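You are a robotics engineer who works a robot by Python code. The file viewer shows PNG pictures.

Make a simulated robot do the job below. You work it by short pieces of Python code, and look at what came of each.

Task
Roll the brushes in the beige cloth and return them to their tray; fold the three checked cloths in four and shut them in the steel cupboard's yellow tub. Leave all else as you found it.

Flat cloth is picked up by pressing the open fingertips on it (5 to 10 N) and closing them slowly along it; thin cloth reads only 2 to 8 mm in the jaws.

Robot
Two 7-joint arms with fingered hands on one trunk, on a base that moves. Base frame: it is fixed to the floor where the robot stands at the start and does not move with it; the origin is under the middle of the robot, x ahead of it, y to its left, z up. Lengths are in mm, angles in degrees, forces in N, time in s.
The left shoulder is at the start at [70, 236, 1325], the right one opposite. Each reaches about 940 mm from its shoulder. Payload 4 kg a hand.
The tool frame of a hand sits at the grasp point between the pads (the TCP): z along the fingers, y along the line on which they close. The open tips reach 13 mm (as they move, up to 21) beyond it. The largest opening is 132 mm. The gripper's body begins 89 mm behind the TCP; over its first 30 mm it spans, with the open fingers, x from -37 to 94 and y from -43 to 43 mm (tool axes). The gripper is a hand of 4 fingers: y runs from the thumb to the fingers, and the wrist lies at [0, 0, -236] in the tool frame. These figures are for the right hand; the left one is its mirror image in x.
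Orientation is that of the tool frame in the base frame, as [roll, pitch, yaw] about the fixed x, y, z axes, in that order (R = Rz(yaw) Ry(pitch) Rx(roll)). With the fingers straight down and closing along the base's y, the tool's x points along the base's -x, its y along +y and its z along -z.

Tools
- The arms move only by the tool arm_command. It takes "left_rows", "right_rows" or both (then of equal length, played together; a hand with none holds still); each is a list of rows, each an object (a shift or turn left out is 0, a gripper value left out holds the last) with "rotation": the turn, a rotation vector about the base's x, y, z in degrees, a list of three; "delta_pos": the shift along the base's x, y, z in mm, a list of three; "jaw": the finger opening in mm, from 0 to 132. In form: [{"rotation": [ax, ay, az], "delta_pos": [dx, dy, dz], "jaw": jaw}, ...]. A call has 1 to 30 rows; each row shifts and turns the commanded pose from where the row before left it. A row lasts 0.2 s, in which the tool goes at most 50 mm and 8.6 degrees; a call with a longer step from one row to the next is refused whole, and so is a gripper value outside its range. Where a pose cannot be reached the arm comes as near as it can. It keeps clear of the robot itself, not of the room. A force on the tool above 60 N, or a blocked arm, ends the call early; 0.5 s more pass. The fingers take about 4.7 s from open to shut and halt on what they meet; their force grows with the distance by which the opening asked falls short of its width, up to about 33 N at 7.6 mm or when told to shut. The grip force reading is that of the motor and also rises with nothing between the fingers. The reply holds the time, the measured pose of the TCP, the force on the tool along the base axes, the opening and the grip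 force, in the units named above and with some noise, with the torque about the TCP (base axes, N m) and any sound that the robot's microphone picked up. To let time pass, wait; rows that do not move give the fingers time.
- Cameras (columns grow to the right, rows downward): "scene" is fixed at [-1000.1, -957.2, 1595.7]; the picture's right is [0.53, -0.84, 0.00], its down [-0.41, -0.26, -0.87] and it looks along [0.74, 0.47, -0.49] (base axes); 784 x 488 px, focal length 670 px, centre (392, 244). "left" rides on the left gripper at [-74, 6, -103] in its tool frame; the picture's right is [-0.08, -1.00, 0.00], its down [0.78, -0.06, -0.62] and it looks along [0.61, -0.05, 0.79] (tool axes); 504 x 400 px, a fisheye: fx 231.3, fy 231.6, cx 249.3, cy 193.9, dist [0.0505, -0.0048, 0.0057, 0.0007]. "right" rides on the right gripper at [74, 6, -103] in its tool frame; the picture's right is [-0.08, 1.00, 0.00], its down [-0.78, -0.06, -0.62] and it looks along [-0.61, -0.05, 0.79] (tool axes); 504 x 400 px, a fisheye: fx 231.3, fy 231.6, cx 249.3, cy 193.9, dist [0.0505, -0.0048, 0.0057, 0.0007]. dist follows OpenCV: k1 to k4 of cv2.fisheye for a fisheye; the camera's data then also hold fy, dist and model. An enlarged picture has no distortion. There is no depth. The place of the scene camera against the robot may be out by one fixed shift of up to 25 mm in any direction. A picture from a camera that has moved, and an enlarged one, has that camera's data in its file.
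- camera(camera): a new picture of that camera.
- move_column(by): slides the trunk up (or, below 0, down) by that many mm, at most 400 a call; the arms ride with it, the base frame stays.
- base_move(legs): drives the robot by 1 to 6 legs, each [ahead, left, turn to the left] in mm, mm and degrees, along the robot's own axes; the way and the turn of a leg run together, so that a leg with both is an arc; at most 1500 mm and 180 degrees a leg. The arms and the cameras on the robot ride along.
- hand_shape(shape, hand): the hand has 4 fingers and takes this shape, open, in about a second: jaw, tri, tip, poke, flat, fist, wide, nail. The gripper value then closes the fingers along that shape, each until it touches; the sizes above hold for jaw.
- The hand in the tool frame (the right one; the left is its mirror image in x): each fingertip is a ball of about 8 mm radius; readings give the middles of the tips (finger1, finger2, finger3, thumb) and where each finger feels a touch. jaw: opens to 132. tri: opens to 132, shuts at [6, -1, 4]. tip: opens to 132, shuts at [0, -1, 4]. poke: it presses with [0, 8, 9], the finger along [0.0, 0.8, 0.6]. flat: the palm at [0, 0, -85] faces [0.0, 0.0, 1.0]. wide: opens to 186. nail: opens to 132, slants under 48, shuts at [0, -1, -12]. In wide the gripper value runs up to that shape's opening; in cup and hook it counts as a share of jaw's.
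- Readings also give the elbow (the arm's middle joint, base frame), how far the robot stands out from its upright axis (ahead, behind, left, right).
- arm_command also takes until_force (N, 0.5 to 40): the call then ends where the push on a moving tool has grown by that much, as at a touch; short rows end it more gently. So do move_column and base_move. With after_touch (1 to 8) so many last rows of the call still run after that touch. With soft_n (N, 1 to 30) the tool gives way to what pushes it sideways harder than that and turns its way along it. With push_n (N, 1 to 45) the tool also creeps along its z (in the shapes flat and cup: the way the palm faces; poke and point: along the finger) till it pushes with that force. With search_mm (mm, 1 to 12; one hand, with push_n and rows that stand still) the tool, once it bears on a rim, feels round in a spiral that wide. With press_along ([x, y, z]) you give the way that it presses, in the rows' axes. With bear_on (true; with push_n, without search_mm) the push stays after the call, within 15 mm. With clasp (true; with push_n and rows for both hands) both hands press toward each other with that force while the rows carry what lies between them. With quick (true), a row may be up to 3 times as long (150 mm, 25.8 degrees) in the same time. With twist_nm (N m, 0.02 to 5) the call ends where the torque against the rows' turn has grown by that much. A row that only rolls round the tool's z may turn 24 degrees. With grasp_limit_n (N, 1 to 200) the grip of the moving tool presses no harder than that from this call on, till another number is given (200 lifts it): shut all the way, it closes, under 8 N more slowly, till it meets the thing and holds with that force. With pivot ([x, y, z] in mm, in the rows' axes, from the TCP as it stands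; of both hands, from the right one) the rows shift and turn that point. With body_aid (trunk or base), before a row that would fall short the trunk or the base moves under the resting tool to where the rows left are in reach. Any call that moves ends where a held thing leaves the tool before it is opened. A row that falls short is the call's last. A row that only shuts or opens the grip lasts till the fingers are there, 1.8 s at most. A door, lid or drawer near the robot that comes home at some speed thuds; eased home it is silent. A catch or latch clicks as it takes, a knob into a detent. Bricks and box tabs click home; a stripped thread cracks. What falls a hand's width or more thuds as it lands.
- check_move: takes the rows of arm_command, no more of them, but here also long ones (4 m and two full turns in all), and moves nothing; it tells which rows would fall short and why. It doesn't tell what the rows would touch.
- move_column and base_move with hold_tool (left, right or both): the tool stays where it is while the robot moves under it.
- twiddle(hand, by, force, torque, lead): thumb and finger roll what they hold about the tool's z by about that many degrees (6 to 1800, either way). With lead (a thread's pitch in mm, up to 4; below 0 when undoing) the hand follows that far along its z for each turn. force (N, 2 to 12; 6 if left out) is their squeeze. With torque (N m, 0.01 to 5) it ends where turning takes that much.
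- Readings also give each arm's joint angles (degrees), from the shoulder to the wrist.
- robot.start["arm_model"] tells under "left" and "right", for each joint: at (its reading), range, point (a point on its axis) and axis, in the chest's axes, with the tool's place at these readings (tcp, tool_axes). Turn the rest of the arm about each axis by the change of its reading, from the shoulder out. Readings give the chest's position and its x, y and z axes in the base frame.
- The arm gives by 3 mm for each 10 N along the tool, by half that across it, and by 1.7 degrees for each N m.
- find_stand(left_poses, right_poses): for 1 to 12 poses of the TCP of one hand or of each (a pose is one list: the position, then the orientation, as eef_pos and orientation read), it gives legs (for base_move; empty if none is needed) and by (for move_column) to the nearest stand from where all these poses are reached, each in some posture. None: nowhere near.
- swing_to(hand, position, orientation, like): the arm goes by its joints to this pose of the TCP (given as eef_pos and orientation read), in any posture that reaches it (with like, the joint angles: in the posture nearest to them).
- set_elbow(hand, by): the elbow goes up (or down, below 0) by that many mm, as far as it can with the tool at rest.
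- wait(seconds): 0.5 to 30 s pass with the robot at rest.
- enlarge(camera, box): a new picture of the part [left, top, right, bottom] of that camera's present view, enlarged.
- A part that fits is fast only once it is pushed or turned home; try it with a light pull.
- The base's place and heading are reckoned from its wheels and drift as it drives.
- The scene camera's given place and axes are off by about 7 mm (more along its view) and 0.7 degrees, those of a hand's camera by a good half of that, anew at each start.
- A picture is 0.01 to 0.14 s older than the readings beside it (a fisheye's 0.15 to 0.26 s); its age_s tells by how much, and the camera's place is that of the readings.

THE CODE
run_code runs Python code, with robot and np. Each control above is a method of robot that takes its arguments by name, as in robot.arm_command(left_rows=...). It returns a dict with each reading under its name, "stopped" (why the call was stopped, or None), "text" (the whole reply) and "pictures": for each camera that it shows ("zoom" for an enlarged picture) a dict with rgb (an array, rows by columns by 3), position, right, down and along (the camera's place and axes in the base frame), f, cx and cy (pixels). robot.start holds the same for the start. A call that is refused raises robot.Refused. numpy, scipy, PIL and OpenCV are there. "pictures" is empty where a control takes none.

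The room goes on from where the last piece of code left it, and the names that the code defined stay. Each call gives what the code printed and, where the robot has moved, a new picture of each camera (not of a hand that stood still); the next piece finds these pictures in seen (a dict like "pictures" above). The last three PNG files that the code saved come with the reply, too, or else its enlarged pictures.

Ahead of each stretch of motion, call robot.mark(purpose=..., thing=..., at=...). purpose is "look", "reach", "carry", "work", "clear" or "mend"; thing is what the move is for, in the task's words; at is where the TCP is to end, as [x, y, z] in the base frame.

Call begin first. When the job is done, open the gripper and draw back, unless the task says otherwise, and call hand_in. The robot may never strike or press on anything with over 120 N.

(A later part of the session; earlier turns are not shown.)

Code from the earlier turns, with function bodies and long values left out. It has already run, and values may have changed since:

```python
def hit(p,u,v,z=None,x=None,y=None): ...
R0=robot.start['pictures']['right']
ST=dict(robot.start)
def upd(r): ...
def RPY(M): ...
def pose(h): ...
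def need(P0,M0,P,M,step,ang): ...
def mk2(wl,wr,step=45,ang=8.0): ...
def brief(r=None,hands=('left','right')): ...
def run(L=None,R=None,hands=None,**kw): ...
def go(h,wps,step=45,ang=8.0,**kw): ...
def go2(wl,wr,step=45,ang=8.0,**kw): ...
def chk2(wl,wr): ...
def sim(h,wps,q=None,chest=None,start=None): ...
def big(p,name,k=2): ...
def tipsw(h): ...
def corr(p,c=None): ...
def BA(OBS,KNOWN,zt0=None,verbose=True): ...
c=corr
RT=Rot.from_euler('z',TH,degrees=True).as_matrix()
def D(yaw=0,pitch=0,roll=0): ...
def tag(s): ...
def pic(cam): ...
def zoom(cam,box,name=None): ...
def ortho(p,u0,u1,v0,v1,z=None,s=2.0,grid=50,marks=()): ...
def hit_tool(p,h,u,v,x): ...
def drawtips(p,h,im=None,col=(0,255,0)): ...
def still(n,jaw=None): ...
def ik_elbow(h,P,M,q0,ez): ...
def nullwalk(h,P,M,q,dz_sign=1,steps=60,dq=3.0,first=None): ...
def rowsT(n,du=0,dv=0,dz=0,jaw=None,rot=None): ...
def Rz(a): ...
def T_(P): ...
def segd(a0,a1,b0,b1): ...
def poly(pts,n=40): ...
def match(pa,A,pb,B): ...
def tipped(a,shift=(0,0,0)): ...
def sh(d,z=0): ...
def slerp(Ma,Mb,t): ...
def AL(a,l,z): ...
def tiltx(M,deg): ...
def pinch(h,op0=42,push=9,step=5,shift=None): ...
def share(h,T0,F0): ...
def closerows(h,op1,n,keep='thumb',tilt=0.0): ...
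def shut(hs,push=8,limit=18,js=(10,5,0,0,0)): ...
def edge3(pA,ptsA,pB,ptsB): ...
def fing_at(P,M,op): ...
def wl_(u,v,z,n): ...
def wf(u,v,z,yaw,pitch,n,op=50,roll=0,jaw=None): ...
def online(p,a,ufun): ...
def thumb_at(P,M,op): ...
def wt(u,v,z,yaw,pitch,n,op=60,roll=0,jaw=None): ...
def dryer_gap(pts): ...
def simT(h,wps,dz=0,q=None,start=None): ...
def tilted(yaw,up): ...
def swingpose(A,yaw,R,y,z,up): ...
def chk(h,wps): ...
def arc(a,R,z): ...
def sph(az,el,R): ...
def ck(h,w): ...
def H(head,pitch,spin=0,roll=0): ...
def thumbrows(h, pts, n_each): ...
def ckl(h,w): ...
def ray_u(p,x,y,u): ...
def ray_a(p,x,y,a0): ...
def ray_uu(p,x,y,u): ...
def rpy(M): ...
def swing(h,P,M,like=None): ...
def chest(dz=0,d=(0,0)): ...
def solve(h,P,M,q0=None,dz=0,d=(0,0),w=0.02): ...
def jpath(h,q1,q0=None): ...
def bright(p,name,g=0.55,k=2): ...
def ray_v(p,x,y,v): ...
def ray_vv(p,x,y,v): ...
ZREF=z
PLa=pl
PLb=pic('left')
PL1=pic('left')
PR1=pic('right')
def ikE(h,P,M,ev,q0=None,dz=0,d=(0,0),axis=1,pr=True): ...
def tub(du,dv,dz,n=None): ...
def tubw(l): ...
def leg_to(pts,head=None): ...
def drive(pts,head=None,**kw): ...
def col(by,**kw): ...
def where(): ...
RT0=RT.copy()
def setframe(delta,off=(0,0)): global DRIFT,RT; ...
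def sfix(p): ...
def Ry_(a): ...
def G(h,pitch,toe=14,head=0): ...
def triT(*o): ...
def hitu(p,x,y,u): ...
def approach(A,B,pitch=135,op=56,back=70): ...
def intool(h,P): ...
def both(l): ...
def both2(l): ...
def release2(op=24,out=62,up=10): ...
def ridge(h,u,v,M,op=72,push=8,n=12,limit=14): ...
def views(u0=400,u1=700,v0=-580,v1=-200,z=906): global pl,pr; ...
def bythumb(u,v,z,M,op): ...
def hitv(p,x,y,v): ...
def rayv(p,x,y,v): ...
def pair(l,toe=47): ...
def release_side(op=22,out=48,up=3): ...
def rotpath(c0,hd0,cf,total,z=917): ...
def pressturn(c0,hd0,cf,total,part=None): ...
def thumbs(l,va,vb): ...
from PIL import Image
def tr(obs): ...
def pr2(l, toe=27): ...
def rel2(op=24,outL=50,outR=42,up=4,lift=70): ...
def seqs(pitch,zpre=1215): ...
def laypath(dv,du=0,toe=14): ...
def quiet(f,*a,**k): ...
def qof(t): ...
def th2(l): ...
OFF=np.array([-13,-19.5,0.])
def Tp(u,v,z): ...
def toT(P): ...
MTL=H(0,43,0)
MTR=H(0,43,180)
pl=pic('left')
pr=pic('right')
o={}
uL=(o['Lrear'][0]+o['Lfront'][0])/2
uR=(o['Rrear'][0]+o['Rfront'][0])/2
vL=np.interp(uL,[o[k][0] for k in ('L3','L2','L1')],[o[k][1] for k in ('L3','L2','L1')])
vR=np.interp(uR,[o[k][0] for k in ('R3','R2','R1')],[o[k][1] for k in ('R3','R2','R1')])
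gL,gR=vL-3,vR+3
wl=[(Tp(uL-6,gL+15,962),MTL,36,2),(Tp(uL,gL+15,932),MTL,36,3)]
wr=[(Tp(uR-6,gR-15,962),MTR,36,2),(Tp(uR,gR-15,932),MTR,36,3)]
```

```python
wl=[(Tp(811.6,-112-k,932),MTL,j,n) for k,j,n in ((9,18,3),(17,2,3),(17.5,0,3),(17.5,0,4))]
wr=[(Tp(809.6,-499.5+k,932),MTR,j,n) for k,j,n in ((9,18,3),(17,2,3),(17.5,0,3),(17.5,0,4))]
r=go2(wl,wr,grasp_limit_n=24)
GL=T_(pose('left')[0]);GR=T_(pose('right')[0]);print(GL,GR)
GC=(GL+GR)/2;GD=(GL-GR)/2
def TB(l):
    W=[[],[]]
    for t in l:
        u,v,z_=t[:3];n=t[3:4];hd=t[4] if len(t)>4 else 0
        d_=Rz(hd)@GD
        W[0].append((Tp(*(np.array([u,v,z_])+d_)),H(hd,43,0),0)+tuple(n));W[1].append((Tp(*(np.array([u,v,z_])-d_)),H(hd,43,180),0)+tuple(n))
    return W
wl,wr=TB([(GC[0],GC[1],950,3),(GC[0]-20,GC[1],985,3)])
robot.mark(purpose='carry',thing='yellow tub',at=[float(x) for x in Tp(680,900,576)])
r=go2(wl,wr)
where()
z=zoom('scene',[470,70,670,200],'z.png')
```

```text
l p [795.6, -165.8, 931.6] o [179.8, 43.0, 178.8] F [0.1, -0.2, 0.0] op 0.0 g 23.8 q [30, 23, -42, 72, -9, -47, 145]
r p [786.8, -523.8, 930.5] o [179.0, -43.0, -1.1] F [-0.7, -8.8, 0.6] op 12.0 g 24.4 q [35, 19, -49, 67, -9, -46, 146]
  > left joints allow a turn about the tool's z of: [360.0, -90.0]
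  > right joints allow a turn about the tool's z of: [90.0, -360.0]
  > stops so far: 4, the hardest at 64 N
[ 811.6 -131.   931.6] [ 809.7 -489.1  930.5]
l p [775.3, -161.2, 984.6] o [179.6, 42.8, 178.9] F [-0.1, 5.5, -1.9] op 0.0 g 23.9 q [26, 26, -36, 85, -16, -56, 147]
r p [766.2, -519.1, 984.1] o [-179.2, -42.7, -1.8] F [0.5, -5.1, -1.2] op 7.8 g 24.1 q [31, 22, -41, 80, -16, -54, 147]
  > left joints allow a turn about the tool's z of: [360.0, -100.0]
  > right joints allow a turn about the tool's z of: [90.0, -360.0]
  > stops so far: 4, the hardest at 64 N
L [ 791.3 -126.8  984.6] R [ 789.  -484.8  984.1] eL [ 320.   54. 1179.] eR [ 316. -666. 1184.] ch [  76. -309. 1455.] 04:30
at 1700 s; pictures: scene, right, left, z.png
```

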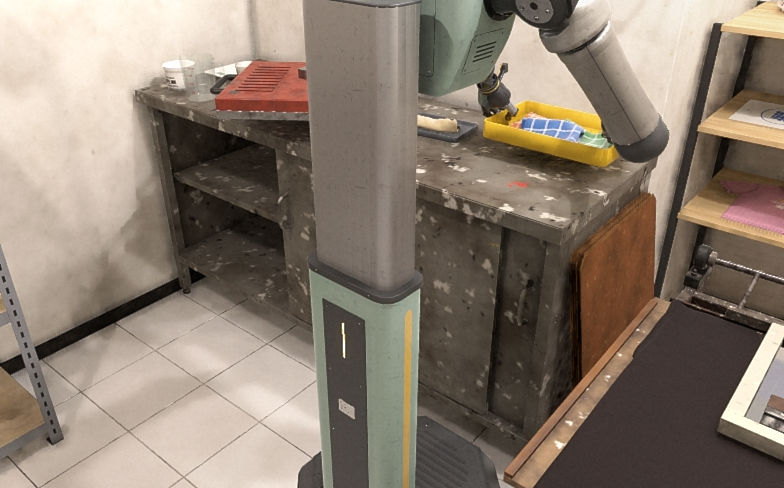

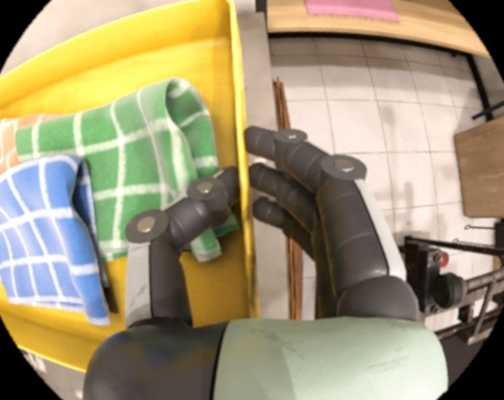

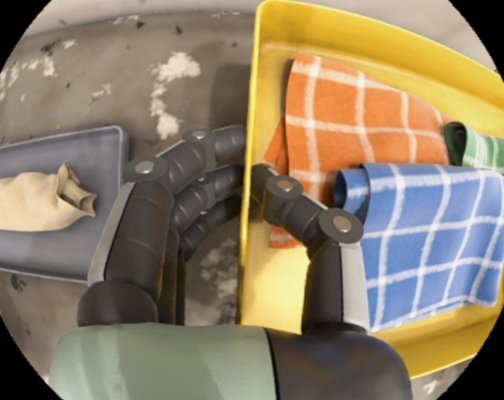

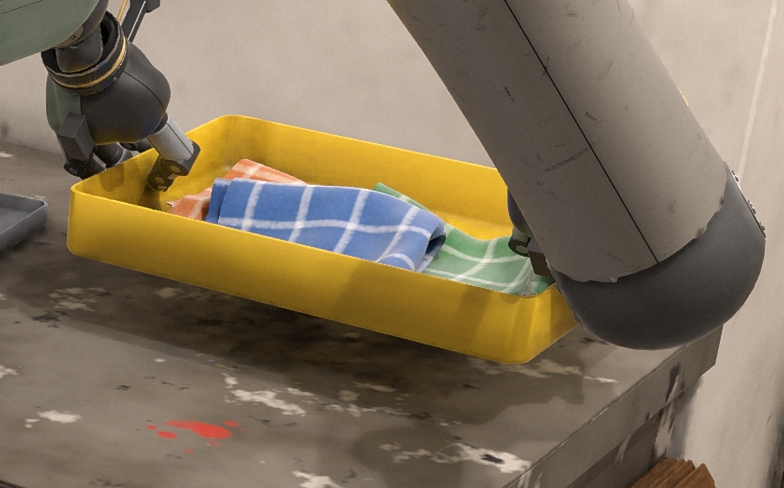

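```python
b=zoom('right',[170,110,320,260],'b.png')
drive([(-25,-300)])
where()
C0=(T_(pose('left')[0])+T_(pose('right')[0]))/2;print(C0)
GD=GD+np.array([0,1.0,0])
wl,wr=TB([(550,C0[1],985),(400,C0[1],985),(270,C0[1],980),(215,C0[1],940)])
simT('left',wl);simT('right',wr)
r=chk2(wl,wr)
```

```text
l p [685.8, -152.2, 984.3] o [179.6, 42.8, 179.0] F [0.4, 5.9, -2.3] op 0.0 g 24.4 q [26, 26, -36, 85, -16, -56, 147]
r p [677.0, -510.5, 983.6] o [-179.2, -42.7, -1.9] F [0.0, -5.9, -1.4] op 7.2 g 24.0 q [31, 22, -41, 80, -16, -54, 147]
  > stops so far: 4, the hardest at 64 N
base T [ -25.3 -299.9] -3.3 chest [ -13.2 -301.6 1454.5]
L [ 701.6 -119.5  984.3] R [ 699.7 -477.9  983.6] eL [ 229.   62. 1179.] eR [ 225. -659. 1184.] ch [ -13. -302. 1454.] 04:30
[ 700.65 -298.7   983.95]
[ 551.  -118.7  985.6] [ 10.  41. -43. 113.  -2. -63. 149.] 0.0 0.0 elbow [ 141.  140. 1185.] [319, 277]
[ 401.  -118.6  985.6] [  3.  48. -70. 130.  61. -61. 110.] 0.2 0.1 elbow [  95.  172. 1202.] [345, 345]
[ 271.  -118.7  980.6] [-19.  45. -75. 137.  82. -39.  89.] 0.0 0.0 elbow [  -5.  158. 1198.] [426, 426]
[ 216.  -118.6  940.6] [-23.  45. -79. 129.  81. -31.  98.] 0.0 0.0 elbow [ -27.  160. 1206.] [445, 445]
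[ 549.1 -478.8  984.5] [ 16.  37. -49. 110.  -3. -63. 150.] 0.0 0.0 elbow [ 136. -734. 1181.] [905, 636]
[ 399.1 -478.8  984.5] [ 13.  47. -80. 127.  58. -63. 115.] 0.3 0.1 elbow [  98. -775. 1204.] [907, 676]
[ 269.1 -478.8  979.5] [-11.  44. -80. 135.  82. -42.  88.] 0.1 0.0 elbow [ -13. -754. 1187.] [907, 733]
[ 214.1 -478.8  939.5] [-16.  45. -85. 128.  80. -33.  97.] 0.0 0.0 elbow [ -36. -758. 1196.] [907, 758]
every row is in reach
left fingertips at the last pose, as now bent (base frame): [[220.0, -139.0, 954.0], [203.0, -139.0, 939.0], [186.0, -139.0, 923.0], [201.0, -154.0, 940.0]]
right fingertips at the last pose, as now bent (base frame): [[211.0, -502.0, 954.0], [194.0, -502.0, 938.0], [175.0, -503.0, 925.0], [191.0, -487.0, 941.0]]
at 1706 s; pictures: scene, right, left, b.png
```

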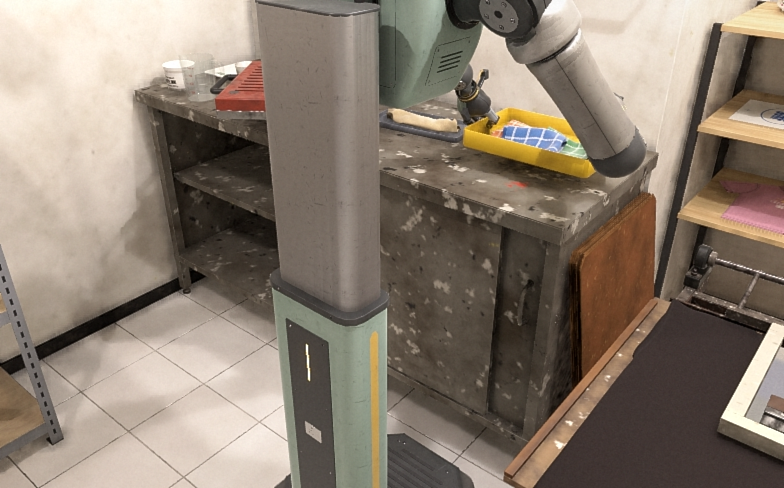

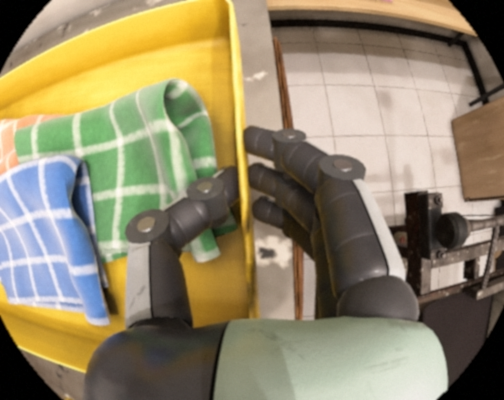

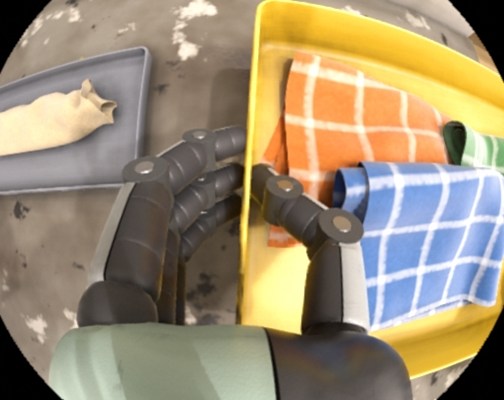

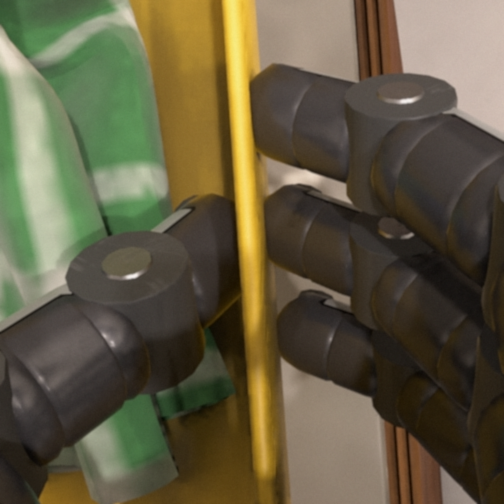

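```python
wl,wr=TB([(550,C0[1],985),(400,C0[1],985),(270,C0[1],980),(215,C0[1],962)])
r=chk2(wl,wr);assert 'short' not in r['text']
r=go2(wl,wr)
assert not r['stopped']
col(-370)
where()
print([l for l in r['text'].split('\n') if 'stands out' in l or 'ahead' in l])
print(leg_to([(-18,590),(10,712)]))
```

```text
every row is in reach
left fingertips at the last pose, as now bent (base frame): [[220.0, -139.0, 976.0], [203.0, -139.0, 961.0], [186.0, -139.0, 945.0], [201.0, -154.0, 962.0]]
right fingertips at the last pose, as now bent (base frame): [[211.0, -502.0, 976.0], [194.0, -502.0, 960.0], [175.0, -503.0, 947.0], [191.0, -487.0, 963.0]]
l p [197.4, -142.1, 964.8] o [179.8, 43.3, 179.0] F [0.2, 7.2, -2.6] op 0.0 g 24.1 q [-40, 41, -60, 134, 70, -27, 91]
r p [188.6, -502.4, 964.4] o [179.7, -43.5, -1.0] F [0.3, -6.9, -1.2] op 6.5 g 23.4 q [-32, 42, -67, 134, 71, -30, 89]
  > left joints allow a turn about the tool's z of: [260.0, -80.0]
  > right joints allow a turn about the tool's z of: [80.0, -260.0]
  > stops so far: 4, the hardest at 64 N
l p [198.1, -142.6, 595.2] o [179.9, 43.2, 179.1] F [0.1, 6.9, -2.0] op 0.0 g 24.0 q [-40, 41, -60, 135, 70, -27, 91]
r p [189.5, -503.3, 594.4] o [179.7, -43.3, -1.0] F [0.2, -7.0, -1.5] op 6.2 g 24.1 q [-32, 42, -67, 134, 71, -30, 89]
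  > stops so far: 4, the hardest at 64 N
chest [ -19.8 -301.5 1084.6]
L [ 213.8 -119.3  595.2] R [ 212.1 -480.1  594.4] eL [-100.  142.  859.] eR [-105. -743.  843.] ch [ -20. -302. 1085.] 04:32
['stands out: [290.0, 290.0, 520.0, 520.0]']
[[-26.99075200647607, 889.5112608980846, 0.0], [23.296048950819976, 122.98493445654621, 0.0]]
at 1715 s; pictures: scene, right, left
```

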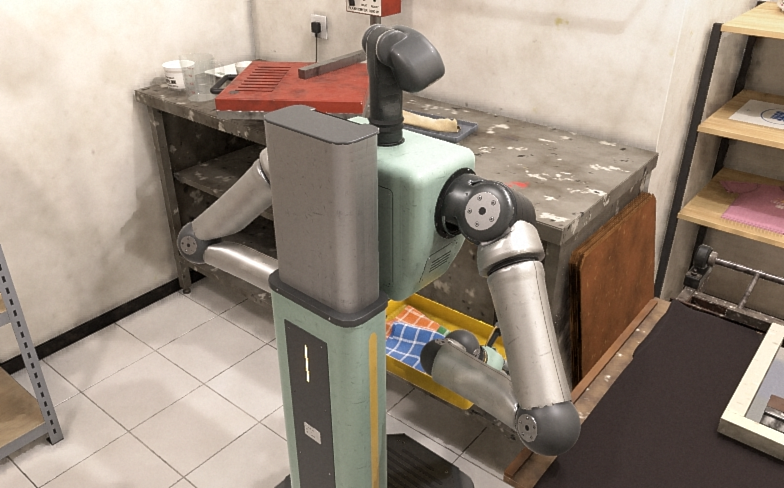

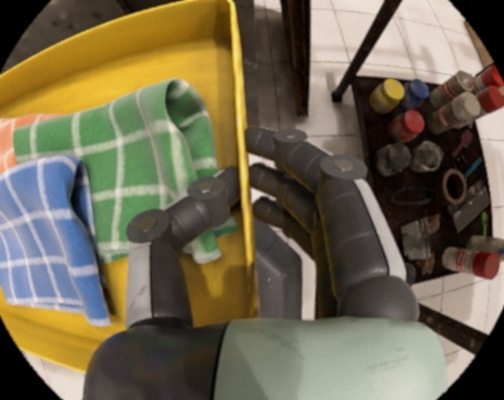

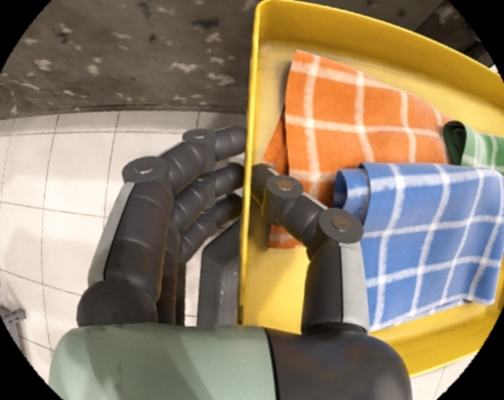

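```python
pl=pic('left')
print([np.round(T_(hit(c(pl),x,y,z=60))) for x,y in ((10,119),(120,114),(240,112))])
drive([(-20,170)])
where()
pl=pic('left');a=zoom('left',[0,0,260,200],'a.png')
```

```text
[array([498., 876.,  60.]), array([485., 293.,  60.]), array([ 501., -102.,   60.])]
l p [210.2, 318.1, 594.8] o [179.9, 43.2, 179.4] F [0.1, 7.6, -2.1] op 0.0 g 24.1 q [-40, 41, -60, 134, 70, -27, 91]
r p [203.7, -42.4, 593.8] o [179.7, -43.4, -0.7] F [0.4, -7.6, -1.4] op 6.2 g 24.0 q [-32, 42, -67, 134, 71, -30, 89]
  > stops so far: 4, the hardest at 64 N
base T [-12.  163.2] -2.9 chest [ -15.7  157.7 1084.8]
L [217.1 341.6 594.8] R [217.5 -19.  593.8] eL [-99. 602. 859.] eR [ -99. -284.  842.] ch [ -16.  158. 1085.] 04:33
at 1731 s; pictures: scene, right, left, a.png
```

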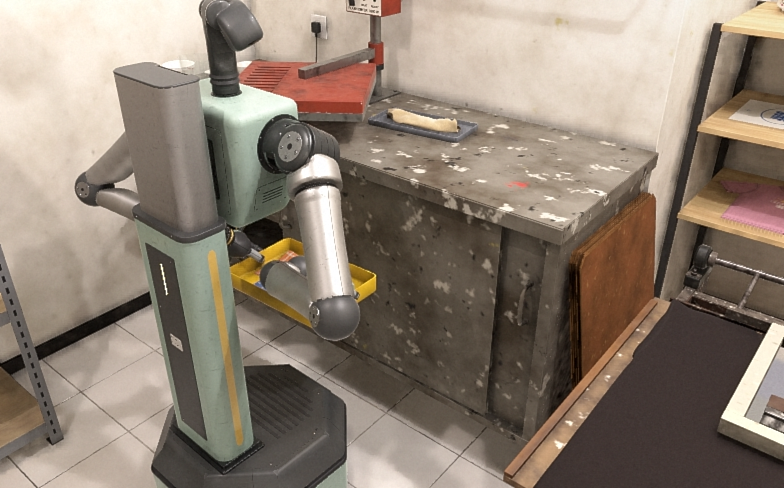

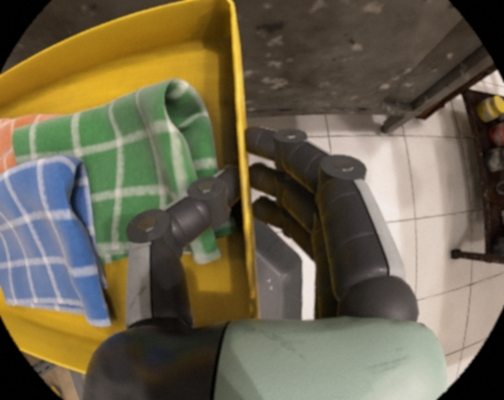

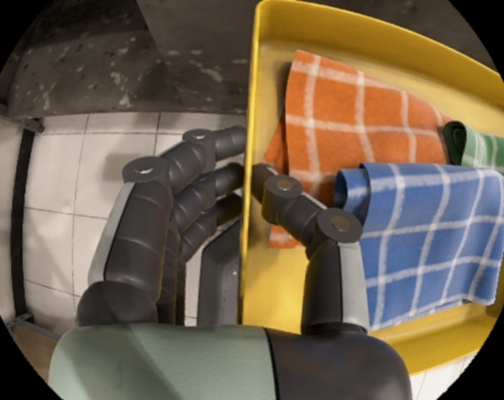

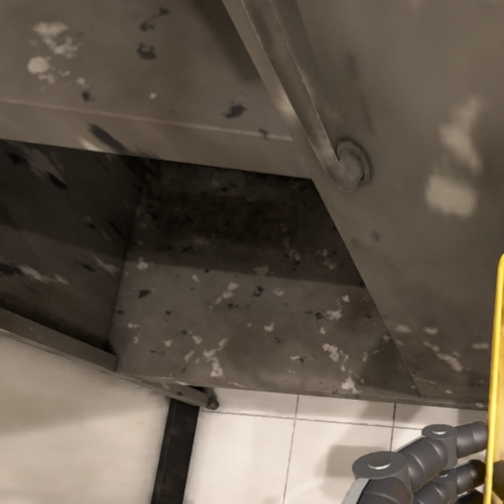

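```python
pr=pic('right');b=zoom('right',[350,90,430,150],'b.png')
T0_=lambda P:np.round(RT0.T@np.array(P))
Image.fromarray(R0['rgb']).crop((120,60,220,140)).resize((700,560),Image.LANCZOS).save('s.png')
print('left foot',T_(hit(c(a),213,408,z=0)))
print('right foot',T_(hit(c(pr),384,131,z=0)))
print('start right foot',T0_(hit(c(R0),166,94,z=0)))
for u in (410,425,440):
    print(u,'door edge',np.round(hitu(a,240,35,u)),np.round(hitu(a,418,392,u)),'mount',np.round(hitu(a,350,165,u)))
print('shelf',T_(hit(c(a),5,101,z=544)),T_(hit(c(a),290,138,z=544)))
Image.fromarray(np.hstack([PLa['rgb'],PLb['rgb'],PL1['rgb'],PR1['rgb']])).save('h.png')
```

```text
left foot [ 449.5 1175.6    0. ]
right foot [ 456.9 -477.4    0. ]
start right foot [ 456. -497.    0.]
410 door edge [410. 460. 621.] [410. 463. 276.] mount [410. 429. 581.]
425 door edge [425. 469. 614.] [425. 472. 246.] mount [425. 436. 572.]
440 door edge [440. 478. 607.] [440. 481. 216.] mount [440. 442. 562.]
shelf [496.1 744.3 544. ] [499.3 526.4 544. ]
at 1731 s; pictures: b.png, s.png
```

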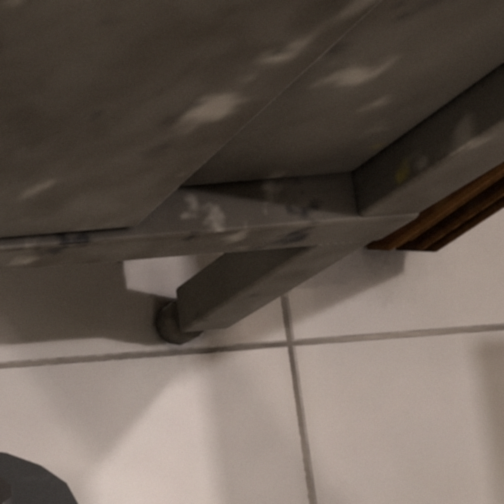

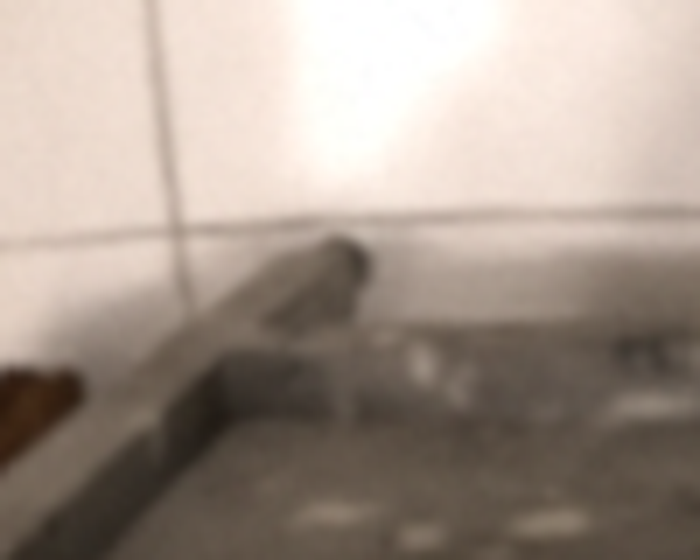

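```python
drive([(-12,590),(10,716)])
where()
pl=pic('left');pr=pic('right')
Image.fromarray(np.hstack([PL1['rgb'],PR1['rgb']])).save('h.png')
z=zoom('scene',[195,130,325,260],'z.png');Image.fromarray(ZREF['rgb']).save('s.png')
```

```text
l p [241.2, 863.8, 594.7] o [179.9, 43.1, -179.7] F [-0.1, 7.1, -2.4] op 0.0 g 23.5 q [-40, 40, -60, 134, 70, -27, 91]
r p [240.6, 503.3, 594.0] o [179.7, -43.3, 0.2] F [0.2, -7.2, -1.3] op 6.2 g 24.3 q [-32, 42, -67, 134, 71, -30, 89]
  > stops so far: 4, the hardest at 64 N
base T [  5.8 697.8] -2.0 chest [   8.1  700.6 1084.8]
L [237.6 887.8 594.7] R [243.9 527.3 594. ] eL [ -83. 1143.  859.] eR [-69. 258. 842.] ch [   8.  701. 1085.] 04:34
at 1751 s; pictures: scene, right, left, h.png, z.png, s.png
```

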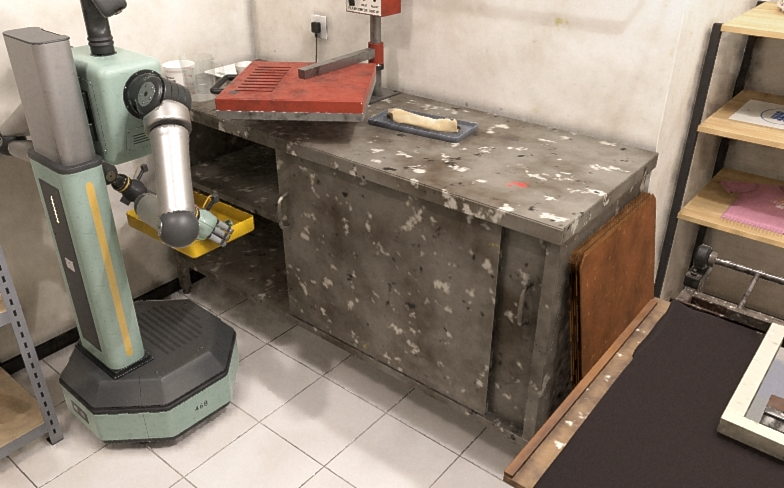

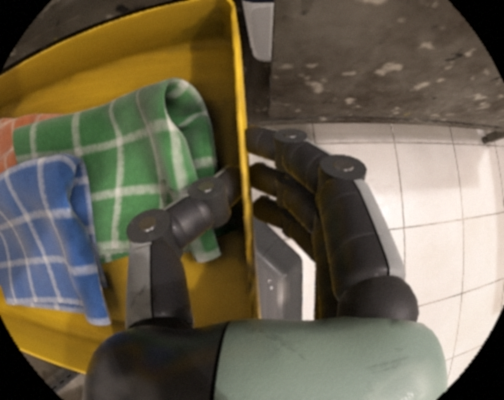

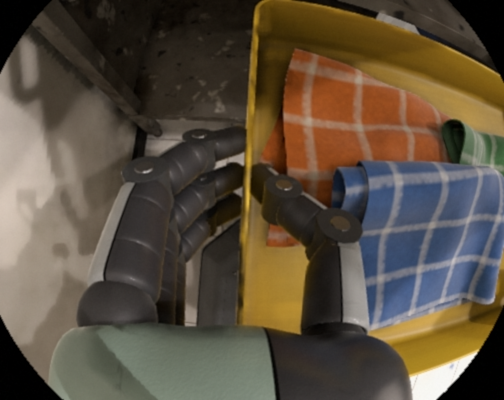

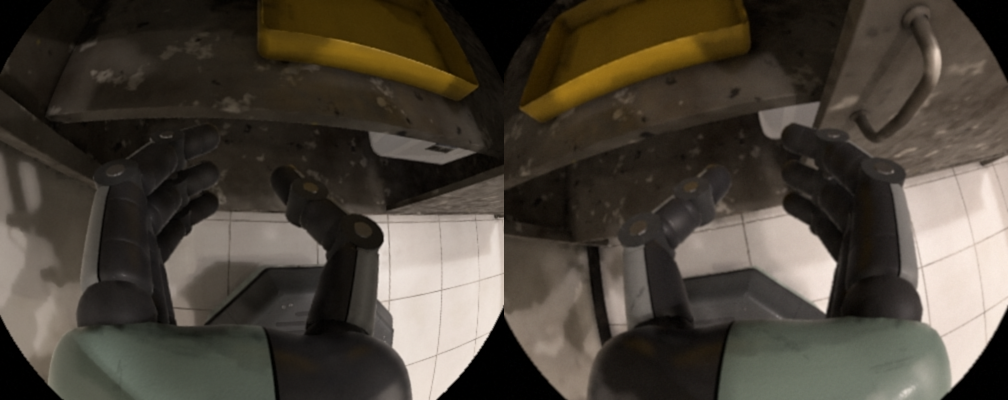

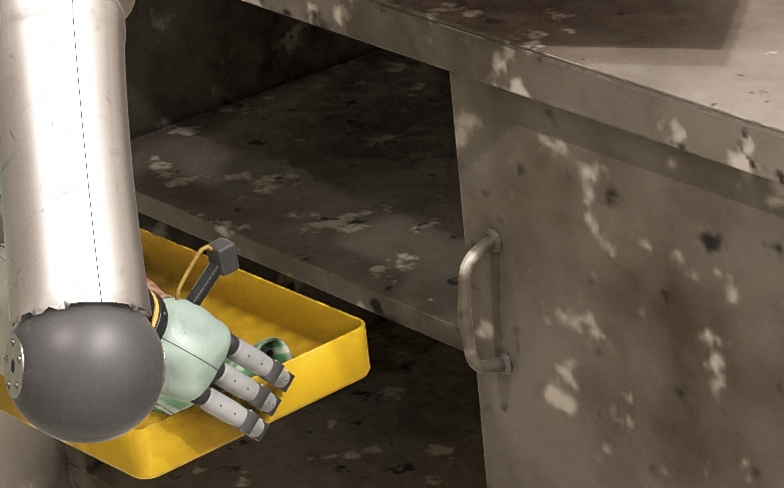

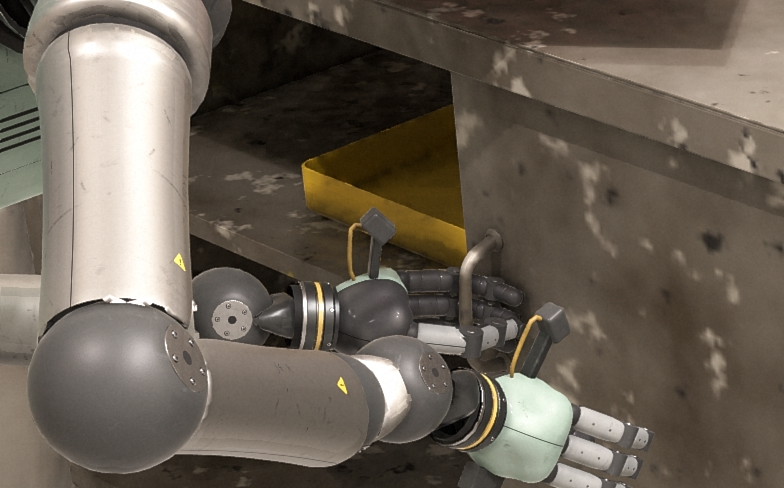

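```python
def hitu0(p,x,y,u):
    C=RT0.T@np.array(p['position']);Q=RT0.T@hit(c(p),x,y,z=0);d=Q-C
    return np.round(C+d*(u-C[0])/d[0])
print('now door',[np.round(hitu(pr,x,y,427)) for x,y in ((273,12),(270,110))],'foot',T_(hit(c(pl),158,134,z=0)),'rfoot',T_(hit(c(pr),484,139,z=0)))
print('then door',[hitu0(PR1,x-504,y,427) for x,y in ((862,10),(820,110))])
print('then tub',T0_(hit(c(PL1),259,57,z=544)),T0_(hit(c(PR1),749-504,52,z=544)),T0_(hit(c(PL1),465,98,z=544)),T0_(hit(c(PR1),540-504,121,z=544)))
print('then shelf',T0_(hit(c(PL1),55,115,z=544)),T0_(hit(c(PL1),250,105,z=544)),T0_(hit(c(PR1),800-504,85,z=544)))
print('then foot',T0_(hit(c(PR1),600-504,243,z=0)))
wl,wr=TB([(330,718,594),(430,726,594)])
simT('left',wl);simT('right',wr)
```

```text
now door [array([427., 478., 529.]), array([427., 474., 267.])] foot [ 453.5 1179.7    0. ] rfoot [ 484.  -481.2    0. ]
then door [array([427., 484., 696.]), array([427., 489., 601.])]
then tub [559. 888. 544.] [568. 531. 544.] [584. 509. 544.] [560. 883. 544.]
then shelf [ 467. 1152.  544.] [481. 895. 544.] [499. 481. 544.]
then foot [ 422. 1186.    0.]
[331.  898.  594.6] [-27.  43. -53. 133.  60. -44.  97.] 0.0 0.0 elbow [ -24. 1154.  834.] [620, 617]
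[431.  906.1 594.6] [-15.  43. -45. 126.  37. -55. 115.] 0.1 0.0 elbow [  36. 1158.  819.] [620, 606]
[329.1 538.  593.5] [-21.  36. -61. 131.  66. -44.  89.] 0.0 0.0 elbow [-24. 283. 804.] [278, 355]
[429.1 546.  593.5] [ -9.  33. -54. 123.  51. -57.  99.] 0.1 0.0 elbow [ 39. 300. 780.] [272, 319]
at 1751 s; pictures: none, as the robot has not moved
```

```python
wl,wr=TB([(330,722,594),(470,732,594)])
r=chk2(wl,wr);assert 'short' not in r['text']
r=go2(wl,wr)
where()
P,M=pose('right');q=np.array([float(x) for x in ST['right joint angles']]) if 'right joint angles' in ST else None
print([k for k in ST if 'joint' in k])
```

```text
every row is in reach
left fingertips at the last pose, as now bent (base frame): [[496.0, 886.0, 606.0], [480.0, 887.0, 590.0], [463.0, 887.0, 575.0], [478.0, 872.0, 592.0]]
right fingertips at the last pose, as now bent (base frame): [[487.0, 525.0, 605.0], [470.0, 524.0, 590.0], [452.0, 521.0, 575.0], [467.0, 539.0, 592.0]]
l p [475.4, 881.3, 593.3] o [-179.8, 42.8, 179.1] F [-0.2, 7.0, -2.2] op 0.0 g 23.7 q [-10, 44, -42, 123, 24, -58, 128]
r p [466.1, 522.0, 592.0] o [-179.6, -42.9, -1.4] F [0.4, -7.3, -1.2] op 6.2 g 23.5 q [-5, 30, -51, 119, 44, -59, 104]
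  > left joints allow a turn about the tool's z of: [360.0, -90.0]
  > right joints allow a turn about the tool's z of: [100.0, -360.0]
  > the left forearm leant on something, up to 32 N
  > stops so far: 4, the hardest at 64 N
L [471.4 909.8 593.3] R [469.  550.4 592. ] eL [  66. 1164.  822.] eR [ 64. 310. 772.] ch [  10.  698. 1084.] 04:35
['left_joint angles', 'right_joint angles', "left joints allow a turn about the tool's z of", "right joints allow a turn about the tool's z of"]
at 1753 s; pictures: scene, right, left
```

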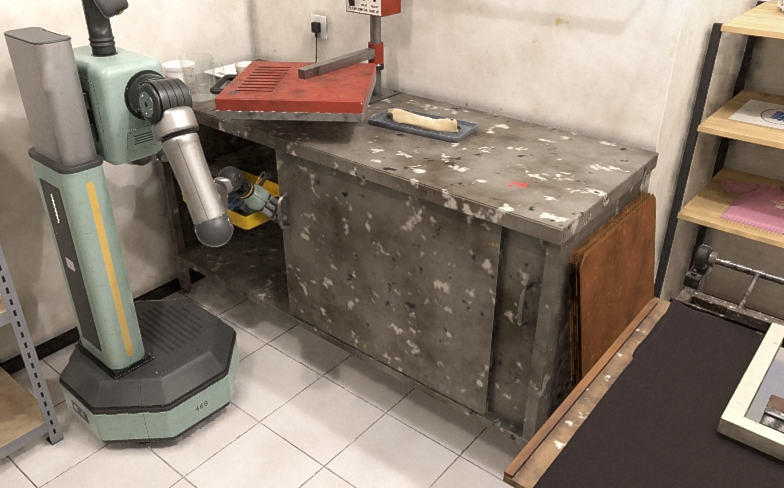

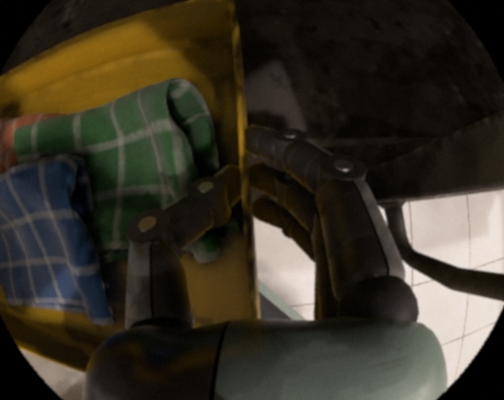

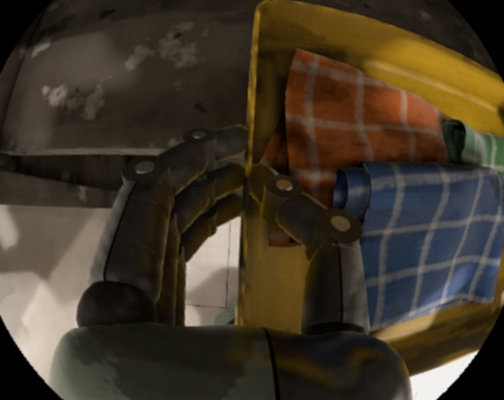

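```python
for h,evs in (('left',(1100,1040,980)),('right',(400,450,480,500))):
    P,M=pose(h);q=np.array(ST[h+'_joint angles'],float)
    for ev in evs: q=ikE(h,P,M,ev,q)
robot.mark(purpose='mend',thing='yellow tub',at=[float(x) for x in pose('left')[0]])
r=robot.set_elbow(hand='left',by=-65);upd(r);brief(r)
robot.mark(purpose='carry',thing='yellow tub',at=[float(x) for x in Tp(670,552,576)])
r=robot.set_elbow(hand='right',by=-60);upd(r);brief(r)
where()
wl,wr=TB([(560,732,594),(670,732,592),(670,732,576)])
simT('left',wl);simT('right',wr)
r=chk2(wl,wr)
```

```text
[-16.  38. -28. 122.  12. -56. 127.] 0.0 elbow [  22. 1120.  806.] wrist [311. 910. 767.]
[-21.  26. -17. 122.   9. -55. 114.] 0.0 elbow [ -16. 1060.  779.] wrist [311. 910. 767.]
[-24.  15.  -9. 122.   6. -54. 103.] 0.0 elbow [ -38. 1000.  764.] wrist [311. 910. 767.]
[-16.   7. -31. 117.  39. -53.  79.] 0.0 elbow [-12. 420. 744.] wrist [308. 550. 765.]
[-20.  -2. -24. 117.  35. -51.  71.] 0.0 elbow [-31. 470. 748.] wrist [308. 550. 765.]
[-22.  -7. -20. 117.  33. -49.  66.] 0.0 elbow [-38. 500. 754.] wrist [308. 550. 765.]
[-23. -11. -18. 117.  31. -49.  63.] 0.0 elbow [-42. 520. 759.] wrist [308. 550. 765.]
l p [475.0, 884.1, 593.5] o [-179.7, 42.9, 179.0] F [-0.3, 6.9, -2.0] op 0.0 g 24.4 q [-26, 10, -10, 123, 11, -53, 94]
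r p [466.1, 523.5, 592.1] o [-179.6, -43.0, -1.3] F [0.1, -6.5, -1.1] op 5.5 g 23.7 q [-5, 30, -50, 119, 43, -59, 104]
  > the left forearm leant on something, up to 24 N
  > stops so far: 4, the hardest at 64 N
l p [474.6, 884.6, 593.4] o [-179.7, 43.0, 179.1] F [-0.1, 6.5, -2.3] op 0.0 g 23.4 q [-26, 10, -10, 123, 12, -53, 94]
r p [466.4, 524.0, 592.7] o [-179.5, -42.9, -1.5] F [0.3, -6.2, -1.2] op 6.0 g 23.9 q [-13, 22, -40, 119, 40, -56, 94]
  > right hand out of reach, approached as far as the arm can: row 1
  > stops so far: 4, the hardest at 64 N
L [470.5 913.  593.4] R [469.3 552.4 592.7] eL [-42. 991. 763.] eR [ 24. 355. 757.] ch [   9.  701. 1084.] 04:35
[561.  912.  594.6] [-11.   7.  -9. 111.   7. -57.  96.] 0.0 0.0 elbow [ 47. 974. 739.] [620, 612]
[671.  912.  592.6] [  7.   4.  -7.  92.   3. -56.  96.] 0.0 0.0 elbow [153. 955. 744.] [617, 628]
[671.  912.1 576.6] [  7.   4.  -7.  90.   3. -53.  96.] 0.0 0.0 elbow [152. 955. 744.] [617, 633]
[559.1 551.9 593.5] [ -3.  15. -31. 108.  24. -59. 100.] 0.0 0.0 elbow [ 82. 393. 744.] [269, 314]
[669.1 552.  591.5] [ 11.   6. -23.  89.  11. -56. 103.] 0.0 0.0 elbow [168. 438. 751.] [251, 310]
[669.1 552.  575.5] [ 11.   6. -23.  86.  11. -54. 103.] 0.0 0.0 elbow [167. 440. 750.] [252, 316]
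every row is in reach
left fingertips at the last pose, as now bent (base frame): [[697.0, 882.0, 589.0], [680.0, 882.0, 574.0], [663.0, 882.0, 558.0], [678.0, 867.0, 575.0]]
right fingertips at the last pose, as now bent (base frame): [[687.0, 520.0, 588.0], [670.0, 519.0, 572.0], [652.0, 515.0, 557.0], [667.0, 534.0, 575.0]]
at 1756 s; pictures: scene, left
```

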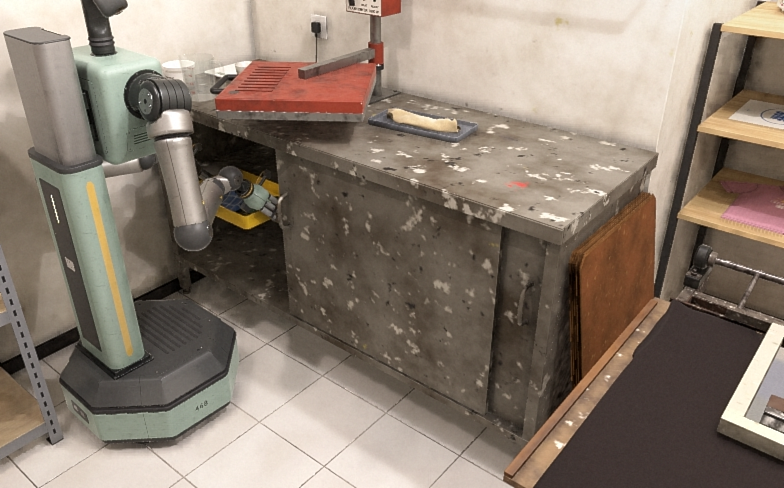

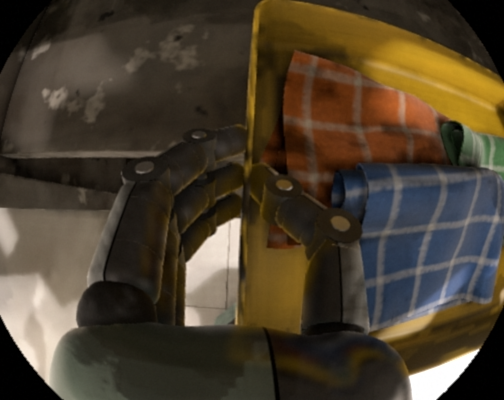

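```python
wl,wr=TB([(585,733,593)])
r=go2(wl,wr)
where()
P,M=pose('right');q=np.array(ST['right_joint angles'],float)
for ev in (440,470,500): q=ikE('right',P,M,ev,q)
wl,wr=TB([(670,733,590),(670,733,576)])
simT('right',wr)
z=zoom('scene',[195,130,325,260],'z.png')
```

```text
l p [590.0, 881.6, 593.0] o [179.8, 42.9, 178.5] F [0.0, 6.2, -2.3] op 0.0 g 23.6 q [-7, 7, -8, 108, 5, -57, 97]
r p [581.5, 521.9, 591.4] o [-180.0, -43.1, -0.9] F [0.5, -5.9, -1.2] op 6.0 g 24.1 q [0, 12, -29, 104, 21, -58, 101]
  > left joints allow a turn about the tool's z of: [360.0, -40.0]
  > right joints allow a turn about the tool's z of: [50.0, -360.0]
  > stops so far: 4, the hardest at 64 N
L [586.  912.3 593. ] R [584.4 552.5 591.4] eL [ 70. 971. 738.] eR [ 98. 403. 743.] ch [  11.  700. 1085.] 04:36
[ -1.  -0. -22. 101.  27. -55.  83.] 0.0 elbow [ 83. 460. 737.] wrist [423. 552. 764.]
[ -3.  -6. -18. 101.  27. -54.  75.] 0.0 elbow [ 76. 490. 739.] wrist [423. 552. 764.]
[ -4. -11. -13. 101.  28. -52.  68.] 0.0 elbow [ 72. 520. 744.] wrist [423. 552. 764.]
[669.1 553.  589.5] [ 11.   6. -23.  89.  12. -56. 102.] 0.0 0.0 elbow [168. 438. 750.] [250, 311]
[669.1 553.  575.5] [ 11.   6. -23.  87.  12. -54. 103.] 0.0 0.0 elbow [168. 439. 750.] [250, 316]
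at 1757 s; pictures: scene, right, left, z.png
```

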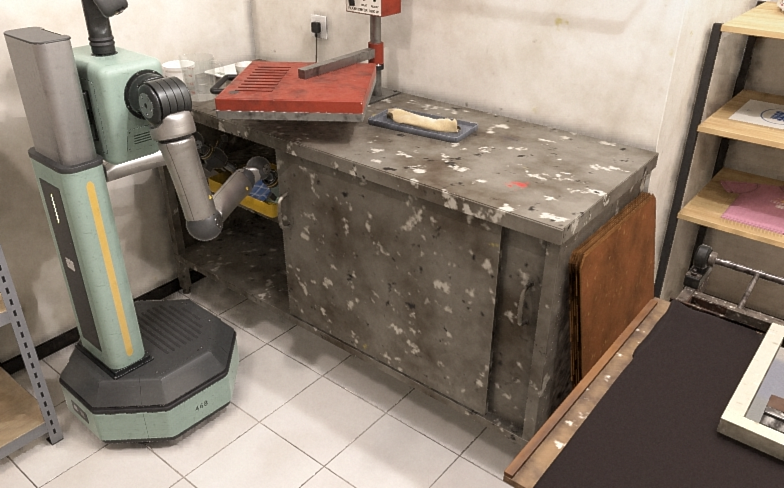

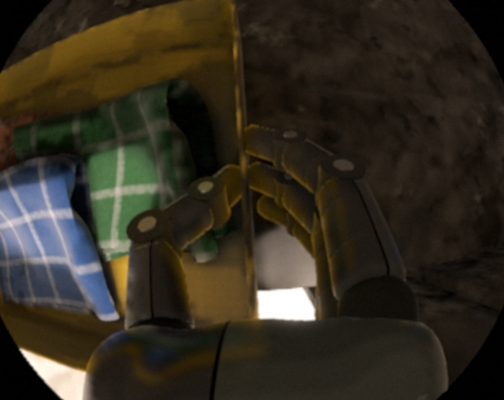

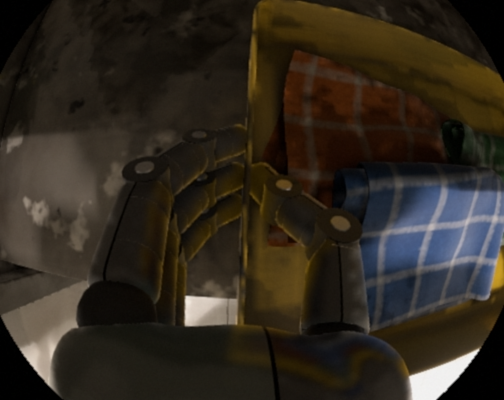

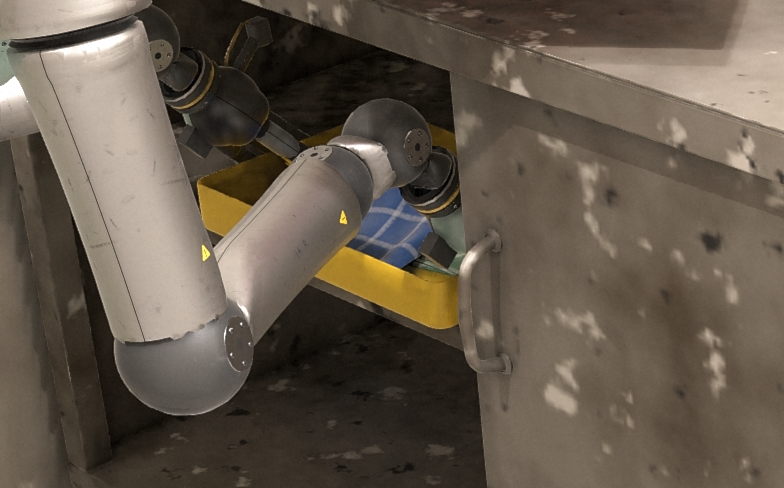

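```python
r=robot.set_elbow(hand='right',by=-10);upd(r);brief(r)
where()
simT('right',wr)
```

```text
l p [590.6, 882.3, 593.6] o [179.8, 43.0, 178.5] F [0.0, 5.9, -2.2] op 0.0 g 23.9 q [-7, 7, -8, 108, 5, -57, 97]
r p [581.5, 522.3, 592.3] o [-179.8, -43.2, -1.0] F [-0.2, -6.2, -1.3] op 6.0 g 24.0 q [-3, 6, -23, 104, 22, -57, 90]
  > stops so far: 4, the hardest at 64 N
L [586.6 913.  593.6] R [584.4 552.9 592.3] eL [ 70. 971. 738.] eR [ 84. 442. 737.] ch [  10.  701. 1084.] 04:36
[669.1 553.  589.5] [  9.   1. -18.  89.  15. -55.  92.] 0.0 0.0 elbow [160. 469. 747.] [256, 320]
[669.1 553.  575.5] [  9.   0. -18.  86.  14. -53.  93.] 0.0 0.0 elbow [160. 470. 747.] [257, 326]
at 1758 s; pictures: scene
```

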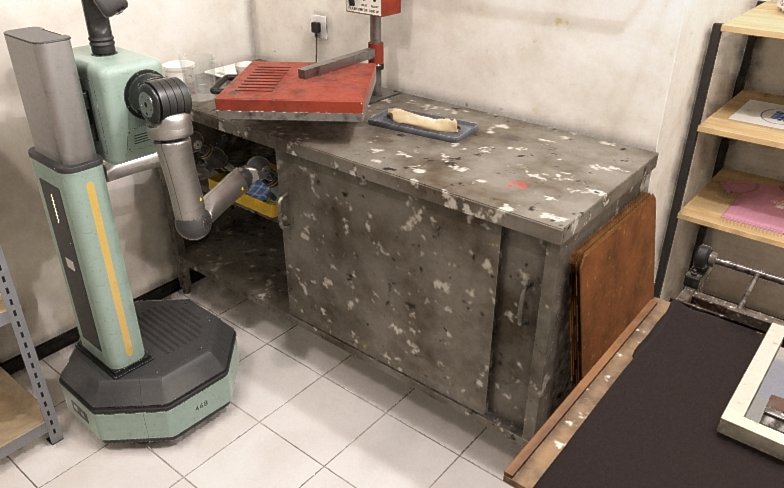

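```python
wl,wr=TB([(640,732,591,3),(675,731,584,3)])
r=go2(wl,wr)
where()
z=zoom('scene',[195,130,325,260],'z.png')
print([l for l in r['text'].split('\n') if 'leant' in l])
```

```text
l p [679.8, 877.6, 584.1] o [180.0, 42.8, 179.1] F [-0.3, 4.4, -1.9] op 0.0 g 23.9 q [7, 4, -7, 91, 3, -55, 97]
r p [670.5, 518.8, 583.2] o [179.8, -42.7, -0.8] F [0.1, -4.2, -1.2] op 6.5 g 24.0 q [10, 0, -17, 87, 15, -54, 91]
  > left joints allow a turn about the tool's z of: [360.0, -40.0]
  > right joints allow a turn about the tool's z of: [20.0, -360.0]
  > stops so far: 4, the hardest at 64 N
L [675.8 910.  584.1] R [673.4 551.1 583.2] eL [156. 955. 745.] eR [161. 471. 748.] ch [  11.  700. 1085.] 04:36
[]
at 1759 s; pictures: scene, right, left, z.png
```

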